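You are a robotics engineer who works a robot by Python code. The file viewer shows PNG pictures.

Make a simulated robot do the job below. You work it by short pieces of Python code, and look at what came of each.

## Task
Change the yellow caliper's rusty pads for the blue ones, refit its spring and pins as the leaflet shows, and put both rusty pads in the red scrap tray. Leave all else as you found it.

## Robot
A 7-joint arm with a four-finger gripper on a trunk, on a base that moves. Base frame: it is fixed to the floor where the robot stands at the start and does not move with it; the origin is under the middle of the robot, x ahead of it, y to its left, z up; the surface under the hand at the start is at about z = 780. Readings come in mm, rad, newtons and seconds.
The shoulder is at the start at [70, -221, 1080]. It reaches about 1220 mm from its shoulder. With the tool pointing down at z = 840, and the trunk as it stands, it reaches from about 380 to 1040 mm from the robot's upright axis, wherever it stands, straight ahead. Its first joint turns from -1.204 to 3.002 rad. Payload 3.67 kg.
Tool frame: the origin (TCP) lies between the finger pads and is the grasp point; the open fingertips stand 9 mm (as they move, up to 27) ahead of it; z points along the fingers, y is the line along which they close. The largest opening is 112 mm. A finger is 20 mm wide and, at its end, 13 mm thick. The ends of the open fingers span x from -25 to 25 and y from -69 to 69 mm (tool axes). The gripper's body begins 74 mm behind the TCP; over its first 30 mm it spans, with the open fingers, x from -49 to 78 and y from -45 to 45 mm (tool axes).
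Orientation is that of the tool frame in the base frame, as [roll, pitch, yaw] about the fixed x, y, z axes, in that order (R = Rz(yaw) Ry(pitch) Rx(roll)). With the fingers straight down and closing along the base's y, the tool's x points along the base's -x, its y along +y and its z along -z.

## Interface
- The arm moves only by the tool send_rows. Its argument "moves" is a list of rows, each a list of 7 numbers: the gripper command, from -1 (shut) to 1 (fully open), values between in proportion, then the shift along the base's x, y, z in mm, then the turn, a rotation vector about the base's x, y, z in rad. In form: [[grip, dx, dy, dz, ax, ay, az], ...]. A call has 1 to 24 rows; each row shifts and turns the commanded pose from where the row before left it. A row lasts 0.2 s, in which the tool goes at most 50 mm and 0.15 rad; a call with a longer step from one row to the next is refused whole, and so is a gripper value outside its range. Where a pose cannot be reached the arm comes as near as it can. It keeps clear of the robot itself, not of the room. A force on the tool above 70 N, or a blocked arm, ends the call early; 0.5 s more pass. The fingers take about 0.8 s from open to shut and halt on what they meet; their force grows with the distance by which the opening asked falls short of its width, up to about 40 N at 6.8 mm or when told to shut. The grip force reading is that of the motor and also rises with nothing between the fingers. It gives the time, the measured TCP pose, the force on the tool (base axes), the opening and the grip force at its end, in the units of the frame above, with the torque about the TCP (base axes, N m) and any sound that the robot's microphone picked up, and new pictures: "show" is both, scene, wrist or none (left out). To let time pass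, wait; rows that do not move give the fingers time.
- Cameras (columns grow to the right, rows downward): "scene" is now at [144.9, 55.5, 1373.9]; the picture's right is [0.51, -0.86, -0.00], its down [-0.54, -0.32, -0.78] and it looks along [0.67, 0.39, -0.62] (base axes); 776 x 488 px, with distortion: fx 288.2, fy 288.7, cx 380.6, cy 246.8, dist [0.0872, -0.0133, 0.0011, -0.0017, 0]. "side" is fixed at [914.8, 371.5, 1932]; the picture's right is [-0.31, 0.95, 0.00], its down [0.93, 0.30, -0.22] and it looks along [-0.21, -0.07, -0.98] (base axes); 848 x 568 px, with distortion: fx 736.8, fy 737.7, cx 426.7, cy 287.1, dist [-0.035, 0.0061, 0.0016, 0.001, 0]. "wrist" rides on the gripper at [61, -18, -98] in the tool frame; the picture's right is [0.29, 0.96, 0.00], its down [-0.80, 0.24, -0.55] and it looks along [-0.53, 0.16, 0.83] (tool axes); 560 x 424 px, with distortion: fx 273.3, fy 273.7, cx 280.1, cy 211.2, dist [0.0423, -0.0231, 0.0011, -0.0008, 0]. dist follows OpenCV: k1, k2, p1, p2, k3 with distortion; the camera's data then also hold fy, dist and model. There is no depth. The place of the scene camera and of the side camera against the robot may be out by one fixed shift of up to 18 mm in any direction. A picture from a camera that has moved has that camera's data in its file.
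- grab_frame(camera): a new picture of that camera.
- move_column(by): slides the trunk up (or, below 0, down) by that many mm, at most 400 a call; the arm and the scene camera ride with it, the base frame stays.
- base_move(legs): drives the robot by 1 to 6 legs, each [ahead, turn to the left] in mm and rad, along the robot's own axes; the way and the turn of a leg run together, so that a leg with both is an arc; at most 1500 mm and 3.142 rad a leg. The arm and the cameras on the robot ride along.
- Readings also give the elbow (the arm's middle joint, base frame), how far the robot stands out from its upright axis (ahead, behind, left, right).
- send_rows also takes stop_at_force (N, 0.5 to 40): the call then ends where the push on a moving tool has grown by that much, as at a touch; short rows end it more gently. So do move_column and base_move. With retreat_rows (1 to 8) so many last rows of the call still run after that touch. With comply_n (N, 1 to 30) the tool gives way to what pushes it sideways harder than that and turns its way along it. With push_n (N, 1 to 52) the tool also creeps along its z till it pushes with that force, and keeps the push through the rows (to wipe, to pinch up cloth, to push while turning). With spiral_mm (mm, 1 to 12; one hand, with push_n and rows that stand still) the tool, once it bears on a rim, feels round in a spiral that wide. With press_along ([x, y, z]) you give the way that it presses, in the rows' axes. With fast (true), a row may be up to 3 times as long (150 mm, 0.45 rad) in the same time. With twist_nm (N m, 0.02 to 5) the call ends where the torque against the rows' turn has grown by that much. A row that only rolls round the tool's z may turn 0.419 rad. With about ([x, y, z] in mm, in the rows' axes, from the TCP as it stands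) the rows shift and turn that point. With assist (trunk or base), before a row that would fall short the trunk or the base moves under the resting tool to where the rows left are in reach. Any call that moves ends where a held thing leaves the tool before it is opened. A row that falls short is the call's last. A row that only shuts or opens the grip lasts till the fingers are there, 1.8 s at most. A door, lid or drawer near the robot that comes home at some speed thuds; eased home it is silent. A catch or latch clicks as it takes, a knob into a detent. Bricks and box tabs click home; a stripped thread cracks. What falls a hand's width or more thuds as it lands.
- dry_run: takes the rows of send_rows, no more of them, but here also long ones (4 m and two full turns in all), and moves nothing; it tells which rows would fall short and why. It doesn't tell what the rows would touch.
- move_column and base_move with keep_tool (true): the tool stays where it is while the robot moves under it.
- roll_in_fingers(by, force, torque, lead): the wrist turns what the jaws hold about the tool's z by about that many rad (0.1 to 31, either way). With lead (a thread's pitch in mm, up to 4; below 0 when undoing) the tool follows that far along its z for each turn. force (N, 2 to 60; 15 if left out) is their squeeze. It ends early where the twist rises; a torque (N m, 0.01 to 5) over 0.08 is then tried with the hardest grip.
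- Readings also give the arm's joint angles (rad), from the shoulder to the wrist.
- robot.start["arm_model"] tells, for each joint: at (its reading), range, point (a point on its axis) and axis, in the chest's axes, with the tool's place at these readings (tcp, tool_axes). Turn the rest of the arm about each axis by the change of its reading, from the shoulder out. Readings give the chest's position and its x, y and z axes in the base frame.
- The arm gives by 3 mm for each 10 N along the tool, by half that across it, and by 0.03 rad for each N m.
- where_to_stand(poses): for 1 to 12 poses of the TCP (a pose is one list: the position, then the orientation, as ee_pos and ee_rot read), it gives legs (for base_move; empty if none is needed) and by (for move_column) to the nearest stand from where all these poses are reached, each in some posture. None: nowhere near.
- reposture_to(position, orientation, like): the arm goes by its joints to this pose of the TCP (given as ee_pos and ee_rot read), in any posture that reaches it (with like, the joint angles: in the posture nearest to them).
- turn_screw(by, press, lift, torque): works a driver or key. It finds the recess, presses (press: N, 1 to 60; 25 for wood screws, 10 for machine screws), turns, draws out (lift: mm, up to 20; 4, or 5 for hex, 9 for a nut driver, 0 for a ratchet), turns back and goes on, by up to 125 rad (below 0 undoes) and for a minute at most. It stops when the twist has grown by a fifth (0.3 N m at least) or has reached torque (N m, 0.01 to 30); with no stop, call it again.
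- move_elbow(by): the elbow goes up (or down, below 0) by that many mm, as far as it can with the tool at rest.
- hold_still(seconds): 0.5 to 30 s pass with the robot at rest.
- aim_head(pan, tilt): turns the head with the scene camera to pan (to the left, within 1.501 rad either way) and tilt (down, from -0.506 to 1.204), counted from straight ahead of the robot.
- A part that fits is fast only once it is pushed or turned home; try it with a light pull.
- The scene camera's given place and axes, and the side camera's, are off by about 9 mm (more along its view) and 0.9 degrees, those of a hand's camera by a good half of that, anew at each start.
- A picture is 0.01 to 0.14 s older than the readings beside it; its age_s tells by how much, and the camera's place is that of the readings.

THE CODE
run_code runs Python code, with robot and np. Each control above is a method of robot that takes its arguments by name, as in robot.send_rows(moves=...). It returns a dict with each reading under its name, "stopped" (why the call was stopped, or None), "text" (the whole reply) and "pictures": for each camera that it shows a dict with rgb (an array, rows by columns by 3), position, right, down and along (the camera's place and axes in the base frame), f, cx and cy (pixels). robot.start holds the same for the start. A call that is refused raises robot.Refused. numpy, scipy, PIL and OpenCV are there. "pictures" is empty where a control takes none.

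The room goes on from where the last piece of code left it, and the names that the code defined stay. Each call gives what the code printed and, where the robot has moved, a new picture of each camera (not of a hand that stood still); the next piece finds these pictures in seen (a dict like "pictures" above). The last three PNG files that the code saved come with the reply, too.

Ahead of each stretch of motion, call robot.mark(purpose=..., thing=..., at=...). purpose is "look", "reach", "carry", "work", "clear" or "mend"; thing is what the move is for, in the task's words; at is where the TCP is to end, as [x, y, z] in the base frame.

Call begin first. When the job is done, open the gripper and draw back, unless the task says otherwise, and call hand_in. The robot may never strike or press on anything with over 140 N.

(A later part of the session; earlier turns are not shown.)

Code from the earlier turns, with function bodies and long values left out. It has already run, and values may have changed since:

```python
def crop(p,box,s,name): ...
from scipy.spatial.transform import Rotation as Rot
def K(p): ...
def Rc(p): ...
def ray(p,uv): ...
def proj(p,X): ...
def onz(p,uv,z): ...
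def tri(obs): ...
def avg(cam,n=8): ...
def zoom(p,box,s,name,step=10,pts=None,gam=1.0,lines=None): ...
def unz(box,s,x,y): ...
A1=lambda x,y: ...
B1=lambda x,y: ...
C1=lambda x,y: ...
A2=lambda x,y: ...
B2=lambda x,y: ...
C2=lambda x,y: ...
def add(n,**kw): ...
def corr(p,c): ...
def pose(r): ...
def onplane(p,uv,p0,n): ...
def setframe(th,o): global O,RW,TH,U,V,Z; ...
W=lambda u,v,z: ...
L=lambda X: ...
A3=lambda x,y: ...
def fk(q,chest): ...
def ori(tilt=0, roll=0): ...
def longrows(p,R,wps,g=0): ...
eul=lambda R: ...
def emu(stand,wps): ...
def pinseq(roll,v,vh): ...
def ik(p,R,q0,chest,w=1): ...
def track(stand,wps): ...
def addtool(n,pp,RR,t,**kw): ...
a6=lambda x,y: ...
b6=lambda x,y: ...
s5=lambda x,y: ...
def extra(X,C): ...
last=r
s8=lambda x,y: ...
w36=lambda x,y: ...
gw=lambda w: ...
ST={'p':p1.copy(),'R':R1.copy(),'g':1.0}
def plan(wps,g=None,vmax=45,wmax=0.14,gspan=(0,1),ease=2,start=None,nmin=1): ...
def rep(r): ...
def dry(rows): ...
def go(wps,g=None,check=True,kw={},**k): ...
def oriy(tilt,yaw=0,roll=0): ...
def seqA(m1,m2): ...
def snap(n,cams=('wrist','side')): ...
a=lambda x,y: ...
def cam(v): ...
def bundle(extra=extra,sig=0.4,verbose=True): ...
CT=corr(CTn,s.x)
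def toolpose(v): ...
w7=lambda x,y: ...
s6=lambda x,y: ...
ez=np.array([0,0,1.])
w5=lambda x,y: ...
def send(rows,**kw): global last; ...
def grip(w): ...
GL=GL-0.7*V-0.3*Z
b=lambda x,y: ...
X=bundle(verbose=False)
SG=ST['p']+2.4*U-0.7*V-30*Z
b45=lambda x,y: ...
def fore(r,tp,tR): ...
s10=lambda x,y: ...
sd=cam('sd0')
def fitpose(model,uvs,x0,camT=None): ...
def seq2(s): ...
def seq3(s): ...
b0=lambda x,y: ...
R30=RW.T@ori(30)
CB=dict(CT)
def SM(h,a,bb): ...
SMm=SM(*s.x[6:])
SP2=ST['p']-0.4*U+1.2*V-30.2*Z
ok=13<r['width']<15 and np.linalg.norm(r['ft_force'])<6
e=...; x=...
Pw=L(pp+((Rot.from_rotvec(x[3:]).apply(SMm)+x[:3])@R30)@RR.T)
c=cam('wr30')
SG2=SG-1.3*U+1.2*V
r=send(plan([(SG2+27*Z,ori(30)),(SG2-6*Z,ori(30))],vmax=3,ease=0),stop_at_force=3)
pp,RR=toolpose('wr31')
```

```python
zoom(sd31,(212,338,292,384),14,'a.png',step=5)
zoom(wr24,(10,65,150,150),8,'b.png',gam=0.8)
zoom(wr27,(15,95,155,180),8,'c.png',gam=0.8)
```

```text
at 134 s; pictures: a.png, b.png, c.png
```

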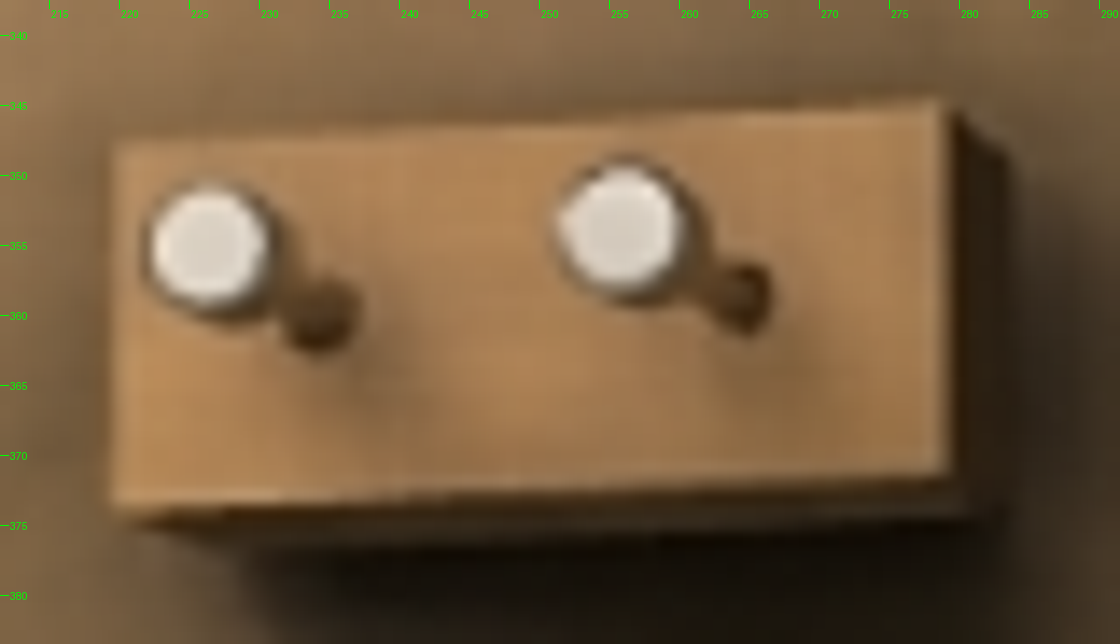

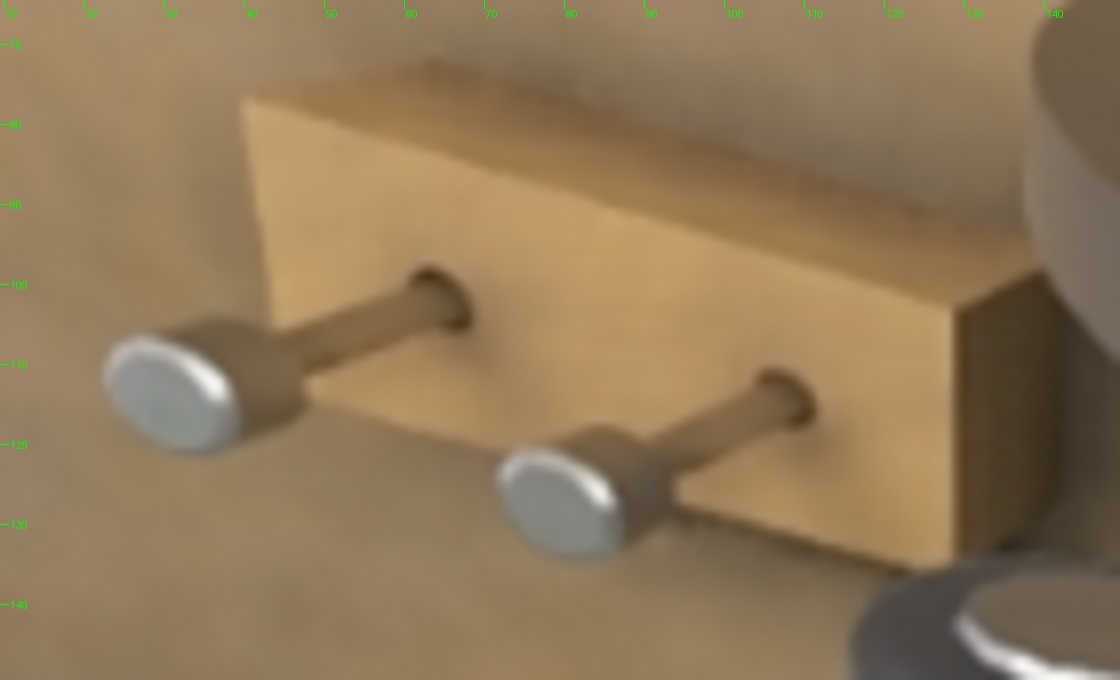

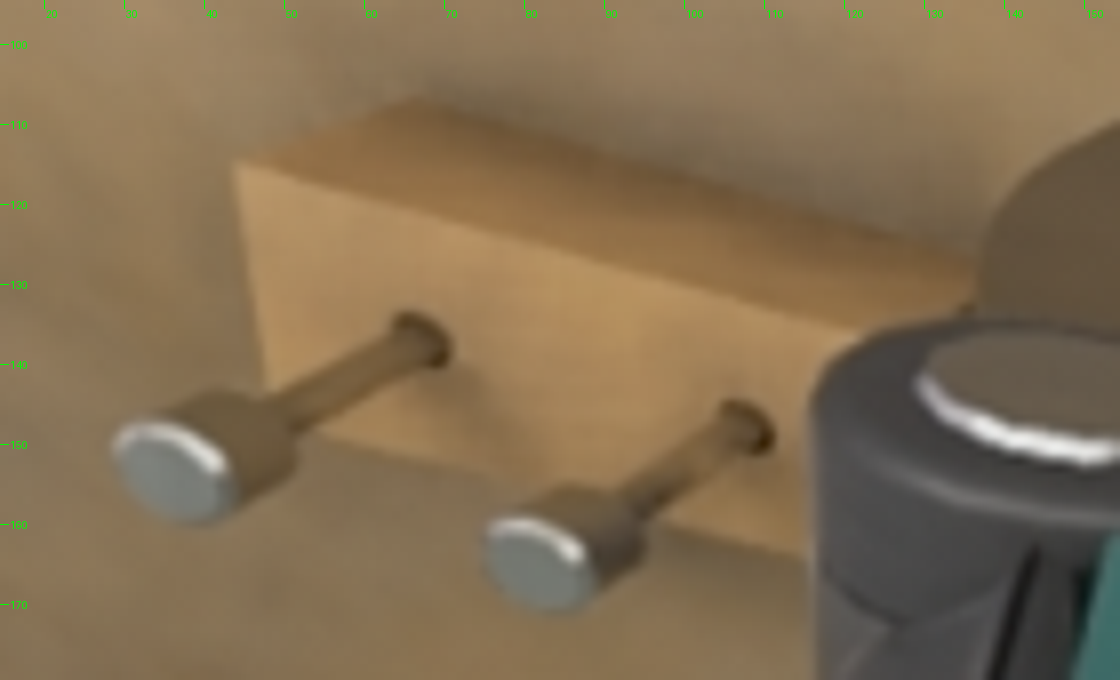

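```python
s14=lambda x,y:unz((212,338),14,x,y)
HR=onz(sd,s14(209,244),875.5); HL=onz(sd,s14(619,228),875.5); print(L(HR),L(HL),L(X['holeR']),L(X['holeL']))
print(L(onz(cam('wr8'),w5(403,551),875.5)))
P_=ST['p'].copy()
robot.mark(purpose='clear',thing="spring",at=(P_+30*Z).tolist())
send(grip(24))
GP=HL-ori(0)@np.array([14.5,0,13.5])
robot.mark(purpose='reach',thing="left pin",at=GP.tolist())
go([(P_+30*Z,ori(30)),(W(40,-100,1090),ori(20)),(W(85,-172,1010),ori(7)),(GP+28*Z,ori(0))],gw(27),gspan=(0.4,0.6))
snap(32)
zoom(wr32,(200,30,400,200),5,'a.png',gam=0.8)
zoom(sd32,(315,220,425,320),10,'c.png',gam=0.7)
pp,RR=toolpose('wr32'); print(L(pp),L(ST['p']))
```

```text
[  79.949 -219.56   875.5  ] [  80.303 -177.247  875.5  ] [  79.375 -223.014  816.517] [  79.256 -178.078  816.953]
[  77.58  -221.848  875.5  ]
t 134.4 stop None | L [   2.     1.2 1058.8] err [0.6 0.7 0.1] rot err mrad [-5.  1.  3.] F [-0.2  0.3  0.4] T [-0.01 -0.02  0.01] w 23.9 gf 0.0 q [2.498, 0.297, 0.257, 1.841, -1.058, -0.321, 0.728] elb [-461.  -86. 1570.]
    {'mean force': [0.14, -0.36, 0.84]}
t 136.9 stop None | L [  95.7 -176.   917.6] err [0.9 1.2 0.6] rot err mrad [-1.  5.  0.] F [ 0.8  0.4 -0.9] T [ 0.01 -0.02  0.01] w 27.1 gf 0.0 q [1.95, 0.431, 0.506, 1.037, -0.723, -1.091, 0.026] elb [-340. -164. 1337.]
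[  94.913 -176.369  918.227] [  94.803 -177.247  917.   ]
at 137 s; pictures: scene, wrist, side, a.png, c.png
```

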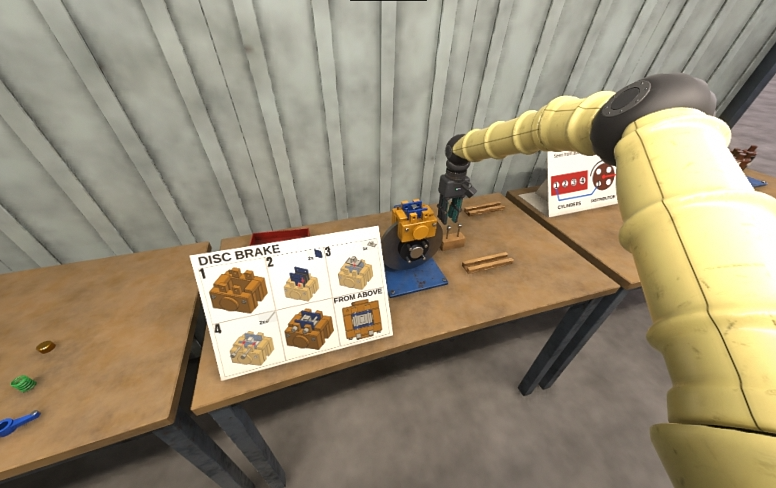

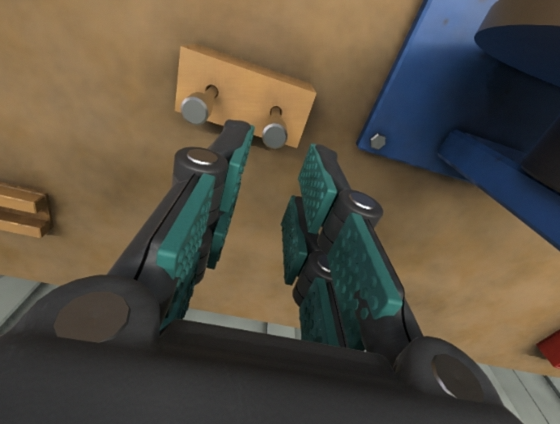

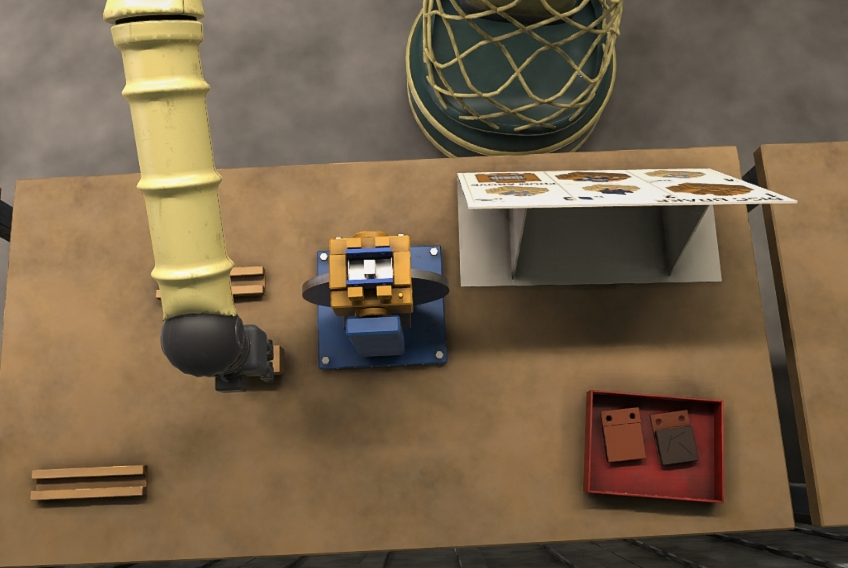

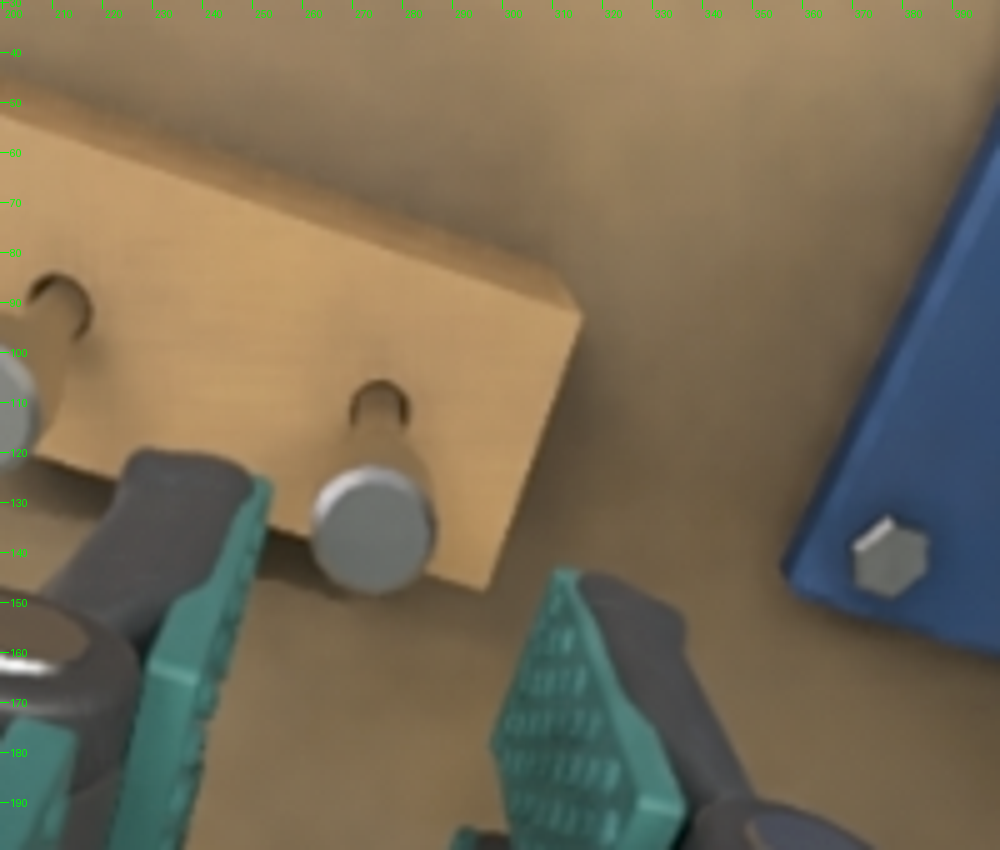

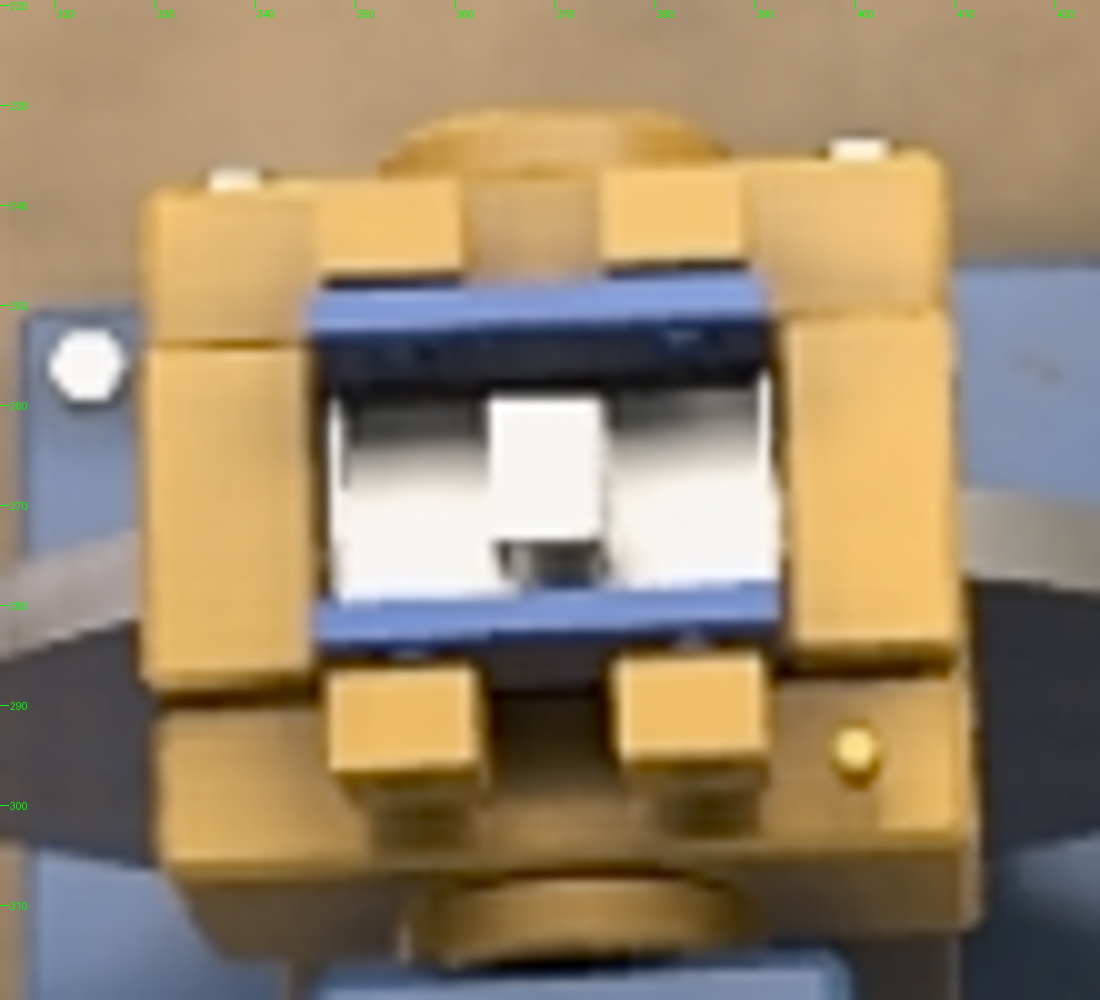

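```python
c=cam('wr32'); h=onz(c,w5(373,531),875.5); ho=onz(c,w5(380,409),817); print(L(h),L(ho))
want=L(h); want[1]=0.5*(L(h)[1]+L(ho)[1])
d=W(*want)-(pp+RR@np.array([14.3,0,14.3])); print(d@RW)
GP=ST['p']+d
r=send(plan([(GP+14*Z,ori(0)),(GP,ori(0))],vmax=12)+grip(0)); snap(33,('wrist',))
ok=13<r['width']<15 and np.linalg.norm(r['ft_force'])<6
if ok:
    robot.mark(purpose='carry',thing="left pin",at=(GL-92*U).tolist())
    r=send(plan([(GP+46*Z,ori(0))],vmax=14,ease=1))
    if np.linalg.norm(r['ft_force'])<2.5:
        go([(GP+80*Z-25*U,ori(8)),(W(-70,-172,1030),ori(42)),(W(-166,-75,1048),ori(75)),(GL-97*U,ori(90))],vmax=42,wmax=0.135)
snap(34)
zoom(wr34,(220,70,360,210),7,'a.png',gam=0.7)
zoom(sd34,(315,130,425,310),6,'b.png',gam=0.8)
```

```text
[  76.877 -179.169  875.5  ] [  78.441 -178.595  817.   ]
[ -3.714  -2.499 -28.45 ]
t 138.6 stop None | L [  91.5 -180.1  889. ] err [ 0.4 -0.3  0.4] rot err mrad [-1.  3.  0.] F [ 0.1 -0.6 -0.2] T [ 0.01 -0.02 -0.02] w 14.1 gf 39.6 q [1.923, 0.435, 0.494, 1.045, -0.723, -1.052, 0.026] elb [-338. -165. 1324.]
t 140.0 stop None | L [  90.6 -180.5  934.8] err [-0.5 -0.7  0.2] rot err mrad [-3.  3.  0.] F [ 0.7 -0.9 -0.7] T [ 0.03 -0.    0.01] w 14.1 gf 39.7 q [1.979, 0.445, 0.503, 1.061, -0.73, -1.101, 0.031] elb [-348. -169. 1352.]
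t 143.8 stop None | L [-161.7   16.7 1038.8] err [ 1.1 -0.6  0.1] rot err mrad [-8.  6. -5.] F [ 0.5  0.2 -0.8] T [-0.03  0.03  0.02] w 14.1 gf 39.8 q [2.332, 0.033, -0.059, 2.436, -0.222, 1.672, -0.012] elb [-368.   24. 1520.]
at 144 s; pictures: scene, wrist, side, a.png, b.png
```

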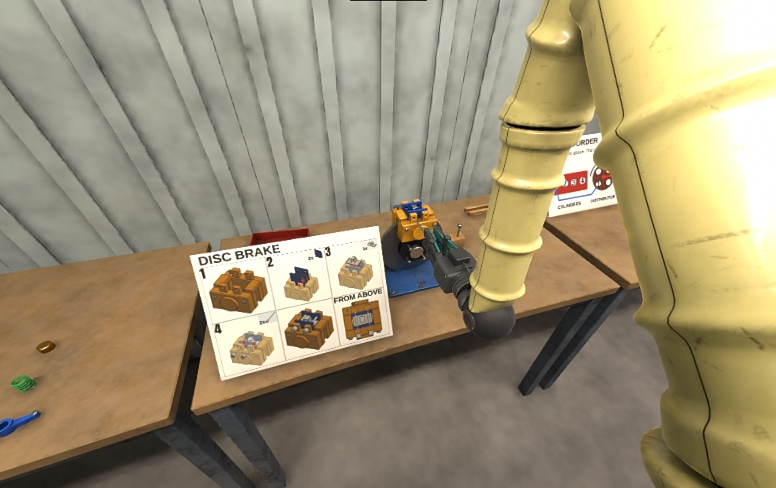

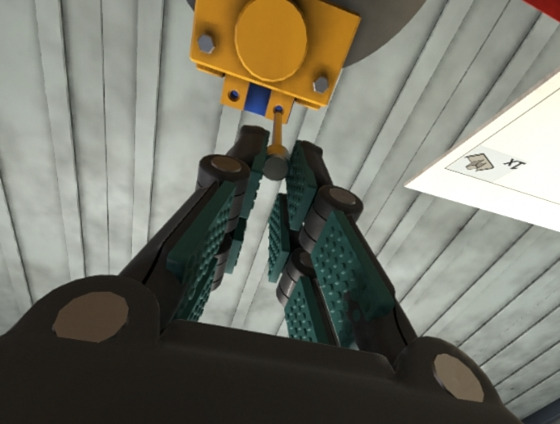

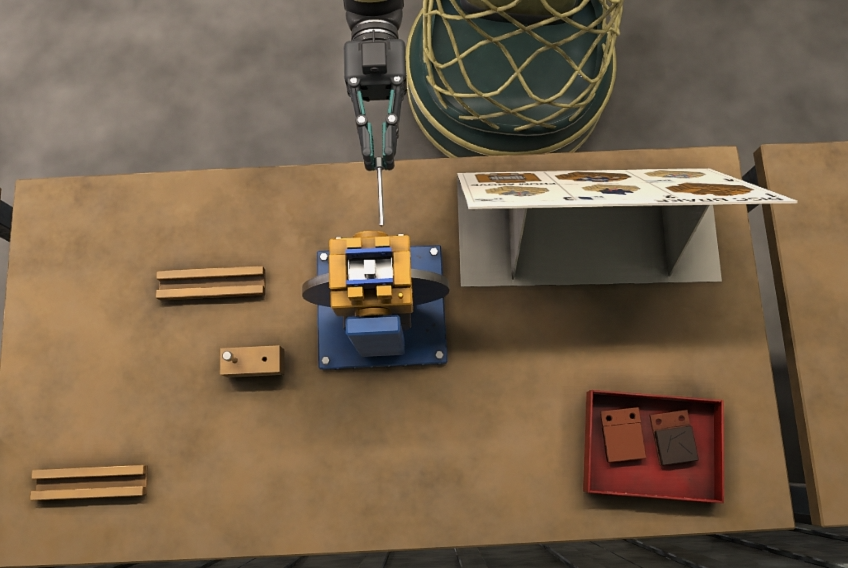

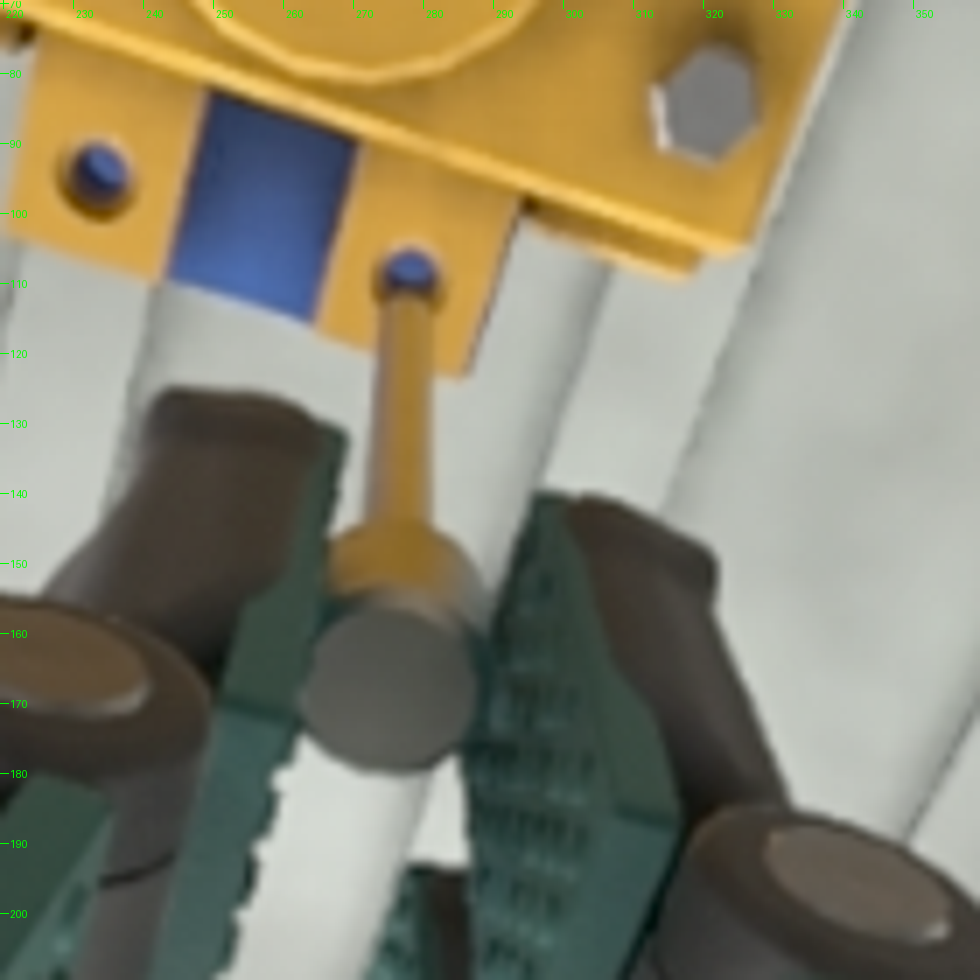

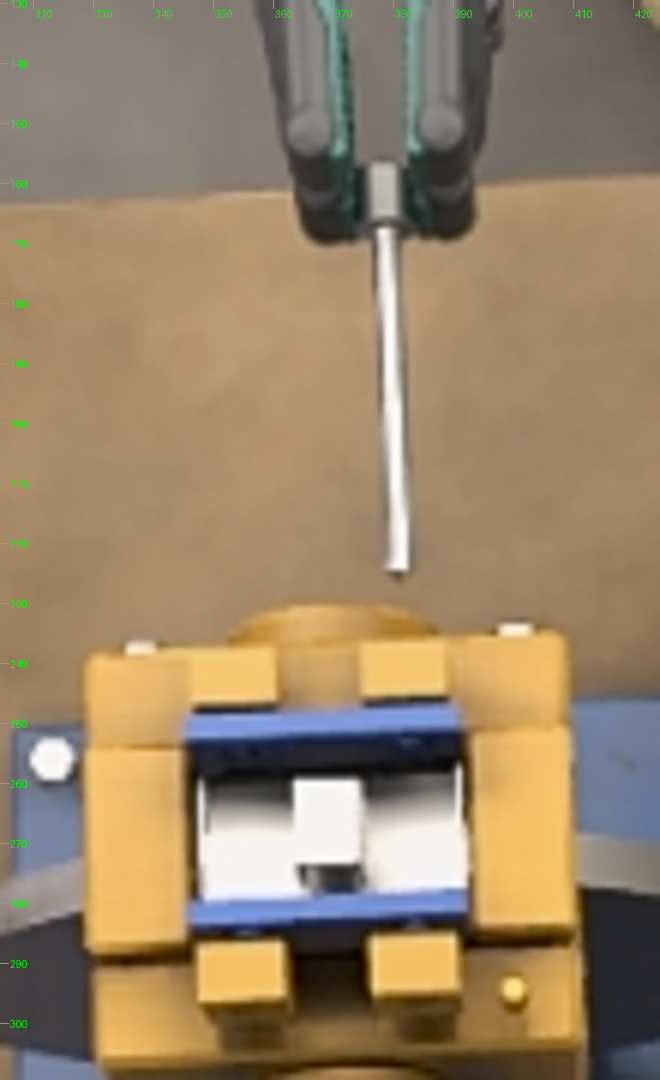

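```python
def pinrep(v,tipuv,headuv,holeuv,sdtip,sdneck,zh=14.3):
    pp,RR=toolpose(v); t=onplane(CT,w7(*tipuv),(0,0,zh+92),ez); h=onplane(CT,w7(*headuv),(0,0,zh),ez)
    hole=L(onplane(cam(v),w7(*holeuv),W(-38.3,0,0),U)); T,H=L(pp+RR@t),L(pp+RR@h)
    print(v,'tool tip',t.round(1),'head',h.round(1),'| tip-hole',(T-hole).round(1),'head-hole',(H-hole).round(1),'hole',hole.round(1))
    print('   side tip',L(onz(sd,s6(*sdtip),1025)).round(1),'neck',L(onz(sd,s6(*sdneck),1025)).round(1))
    return t,h,T-hole,H-hole
pinrep('wr5',(398,296),(398,676),(393,268),(235,590),(231,262),14)
pinrep('wr10',(399,313),(391,697),(393,285),(402,580),(395,255),14)
t,h,dT,dH=pinrep('wr34',(406,319),(388,688),(409,276),(397,565),(386,235))
```

```text
wr5 tool tip [ 15.1  -1.4 106. ] head [14.2 -0.2 14. ] | tip-hole [-14.6   0.5  -0.7] head-hole [-106.6    1.9    0.5] hole [ -38.3  -17.9 1024.8]
   side tip [ -53.7  -18.  1025. ] neck [-128.4  -17.  1025. ]
wr10 tool tip [ 13.5  -0.8 106. ] head [12.7 -0.2 14. ] | tip-hole [-15.    0.6  -0.9] head-hole [-107.     1.4    0.1] hole [ -38.3   17.4 1025.1]
   side tip [ -54.1   17.7 1025. ] neck [-128.2   18.7 1025. ]
wr34 tool tip [ 13.    0.1 106.3] head [13.1 -0.5 14.3] | tip-hole [-19.   -0.2   0.1] head-hole [-111.    -0.4    0.8] hole [ -38.3   16.9 1025.4]
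   side tip [ -57.5   16.8 1025. ] neck [-132.9   16.9 1025. ]
at 144 s; pictures: none, as the robot has not moved
```

```python
GL2=GL+0.6*V-0.2*Z
robot.mark(purpose='work',thing="left pin",at=GL2.tolist())
rows=plan([(GL2-85*U,ori(90)),(GL2+1*U,ori(90))],vmax=4.2,ease=0); print(len(rows))
r=send(rows,stop_at_force=14)
snap(35)
zoom(wr35,(190,70,390,270),5,'a.png',gam=0.6)
zoom(sd35,(315,205,425,320),9,'b.png',gam=0.7)
```

```text
24
t 149.0 stop None | L [ -67.    17.9 1038.3] err [-2.2  0.1 -0.2] rot err mrad [-3.  6. -8.] F [-7.1 -0.5  0.8] T [-0.04  0.06 -0.06] w 14.1 gf 39.5 q [2.316, 0.019, -0.014, 2.239, -0.175, 1.489, 0.009] elb [-363.   32. 1517.]
    {'heard': 'snap'}
at 149 s; pictures: scene, wrist, side, a.png, b.png
```

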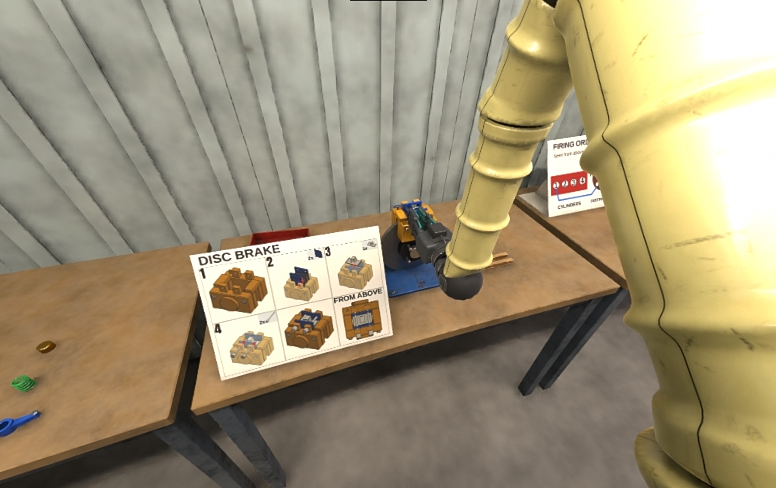

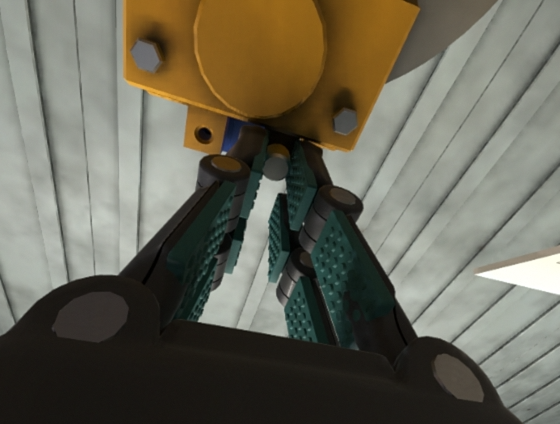

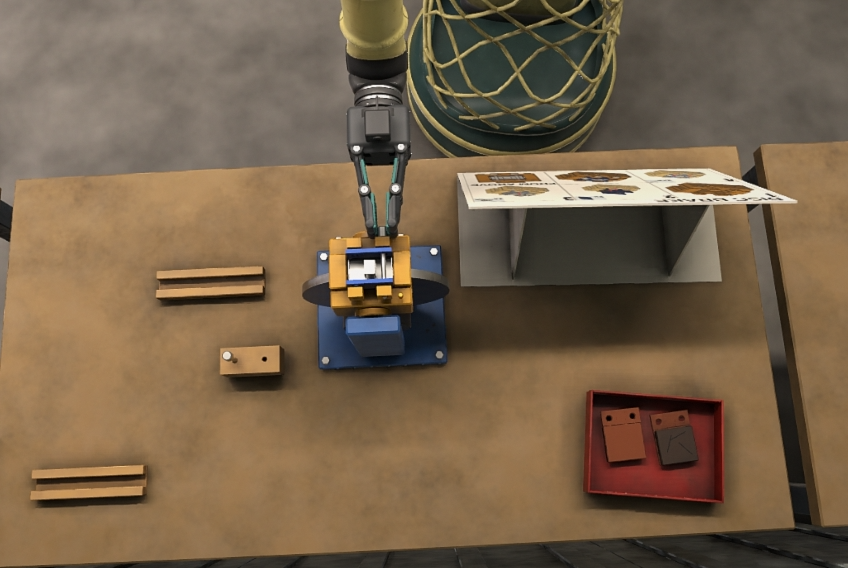

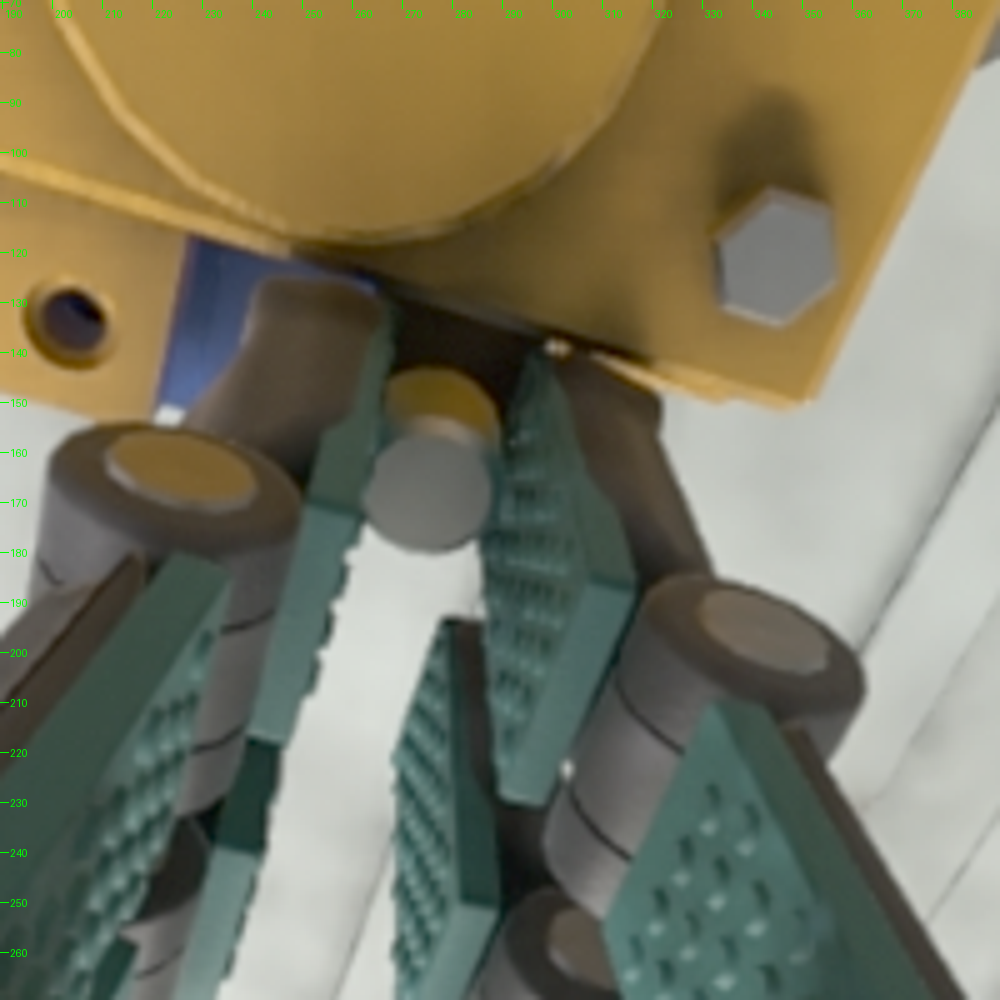

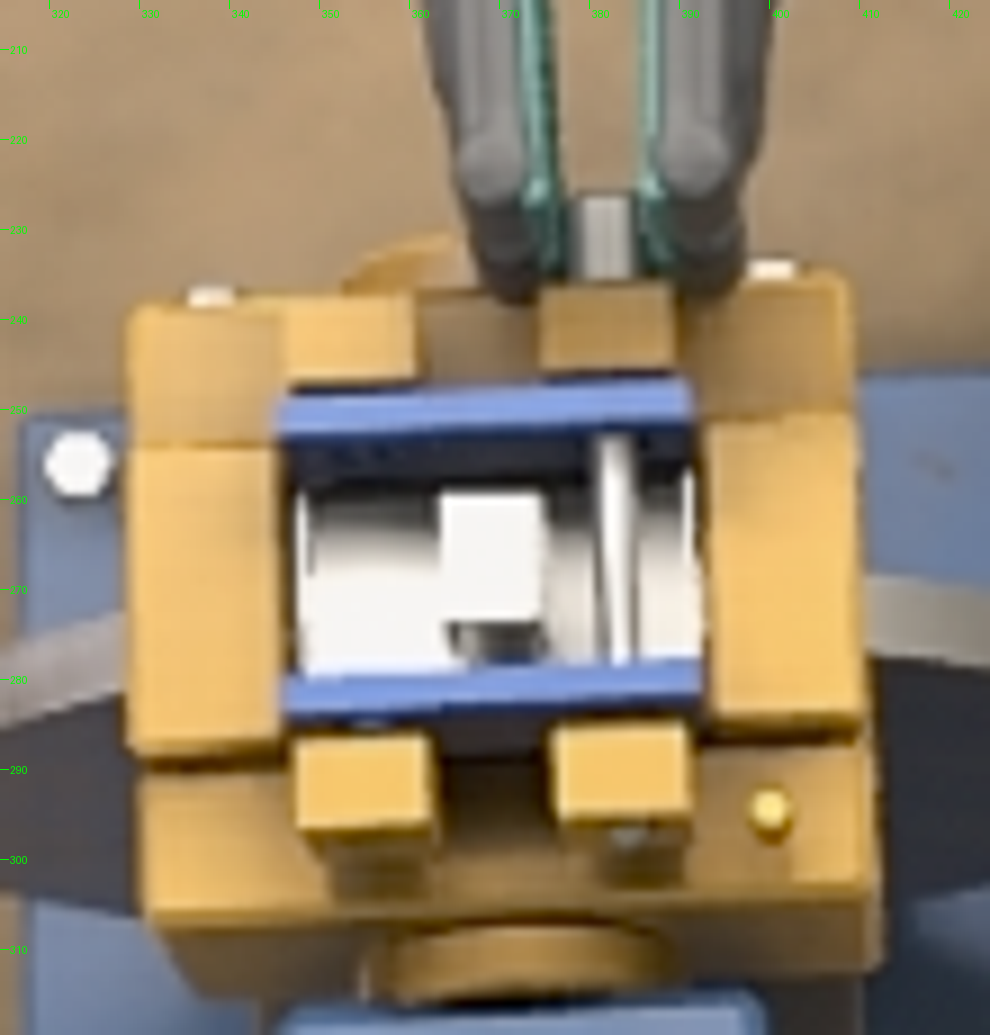

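```python
r=send(plan([(ST['p']+7*U,ori(90))],vmax=1.0,ease=0),stop_at_force=11)
snap(36)
zoom(sd36,(315,205,425,320),9,'b.png',gam=0.7); zoom(sd3,(315,205,425,320),9,'a.png',gam=0.7); print(L(ST['p']))
```

```text
t 151.3 stop stopped in row 8: the force on the tool changed by as much as was asked; the commanded pose now lies on the row's line, as far along as the tool got | L [ -65.3   18.1 1039.4] err [-0.   0.2  0.9] rot err mrad [-3.  6. -5.] F [-5.2 -1.6  0.8] T [-0.05  0.07 -0.04] w 14.1 gf 40.3 q [2.316, 0.019, -0.014, 2.238, -0.175, 1.487, 0.009] elb [-363.   33. 1516.]
    {'stopped in row 8': "the force on the tool changed by as much as was asked; the commanded pose now lies on the row's line, as far along as the tool got"}
[ -65.329   17.894 1038.5  ]
at 151 s; pictures: scene, wrist, side, b.png, a.png
```

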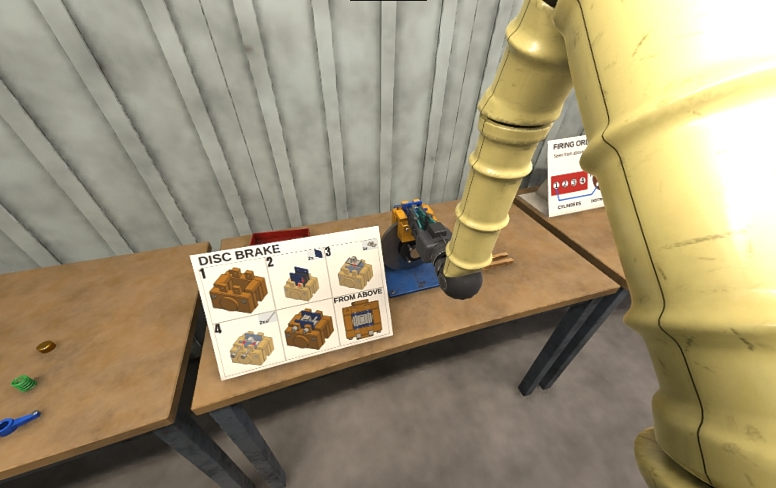

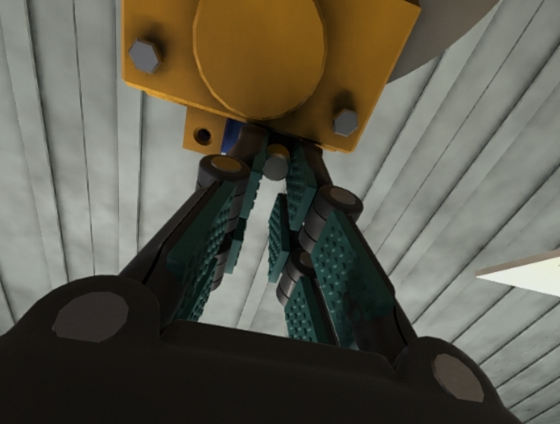

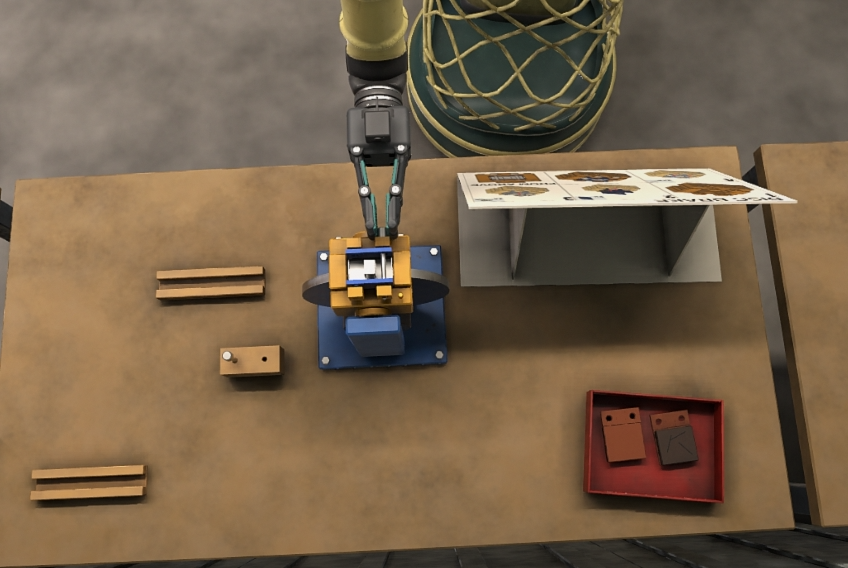

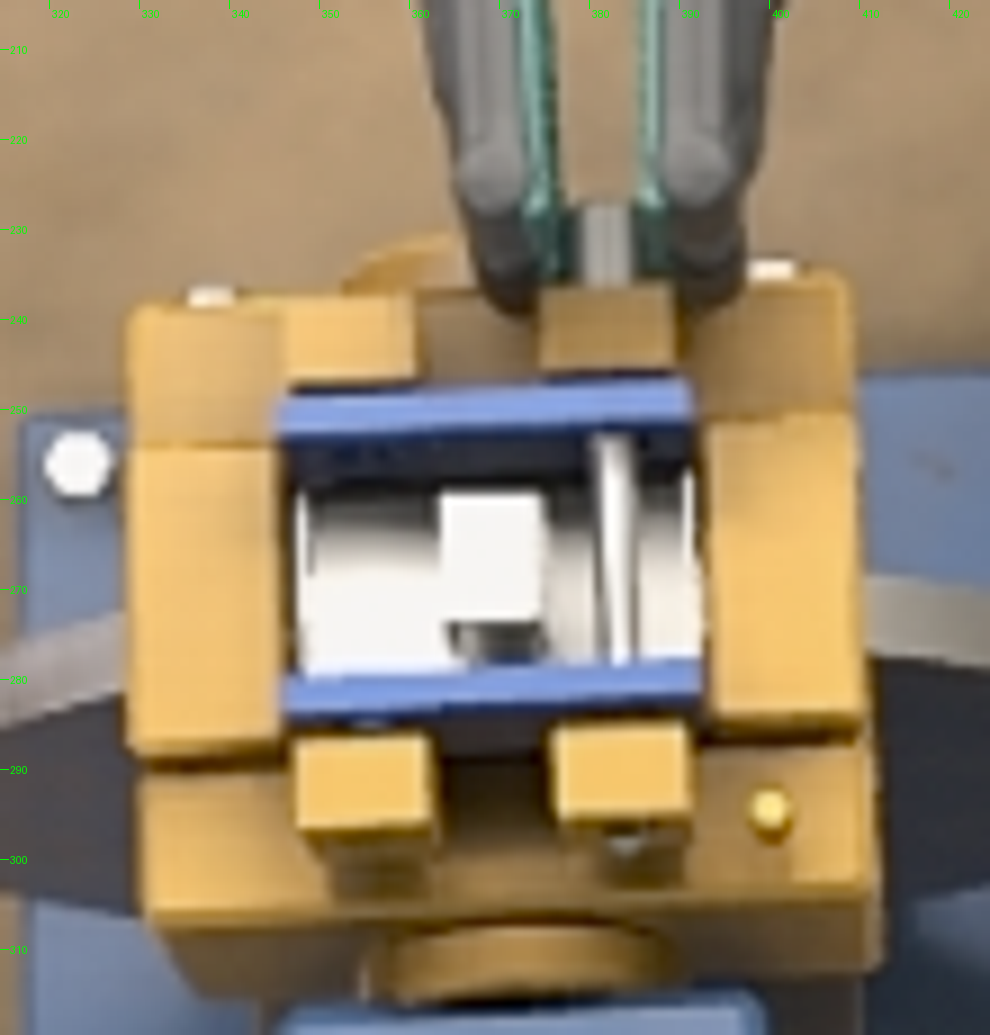

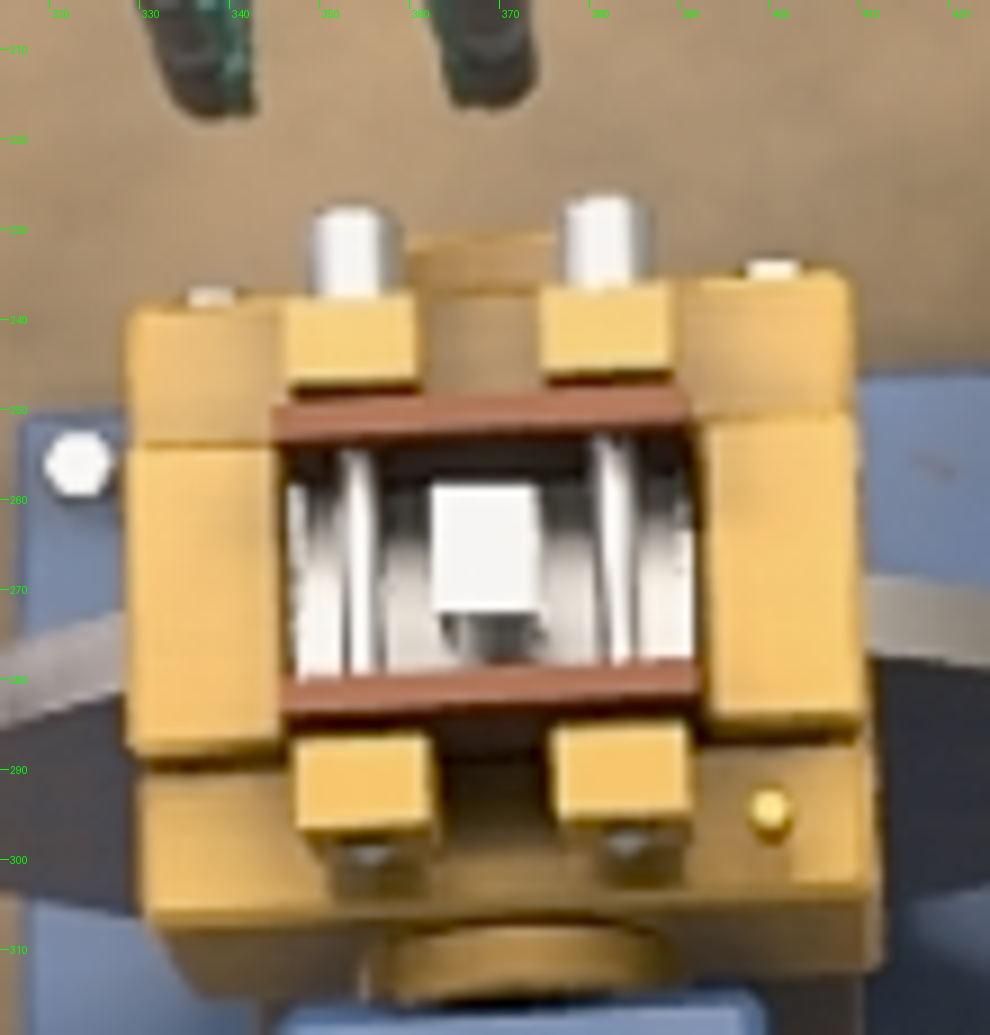

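```python
u0=L(last['ee_pos'])[0]
r=send(plan([(ST['p']-2.6*U,ori(90))],vmax=1.0,ease=0)+[[-1,0,0,0,0,0,0]]*2)
snap(37,('side',)); zoom(sd37,(315,205,425,320),9,'b.png',gam=0.7)
```

```text
t 152.4 stop None | L [ -65.4   18.2 1039.6] err [2.5 0.3 1.1] rot err mrad [ -3.   8. -13.] F [ 0.5 -3.1 -2.1] T [-0.02  0.14 -0.11] w 14.1 gf 39.8 q [2.318, 0.019, -0.014, 2.239, -0.173, 1.485, 0.007] elb [-360.   32. 1514.]
    {'mean force': [1.48, -1.9, -2.85]}
at 152 s; pictures: scene, wrist, side, b.png
```

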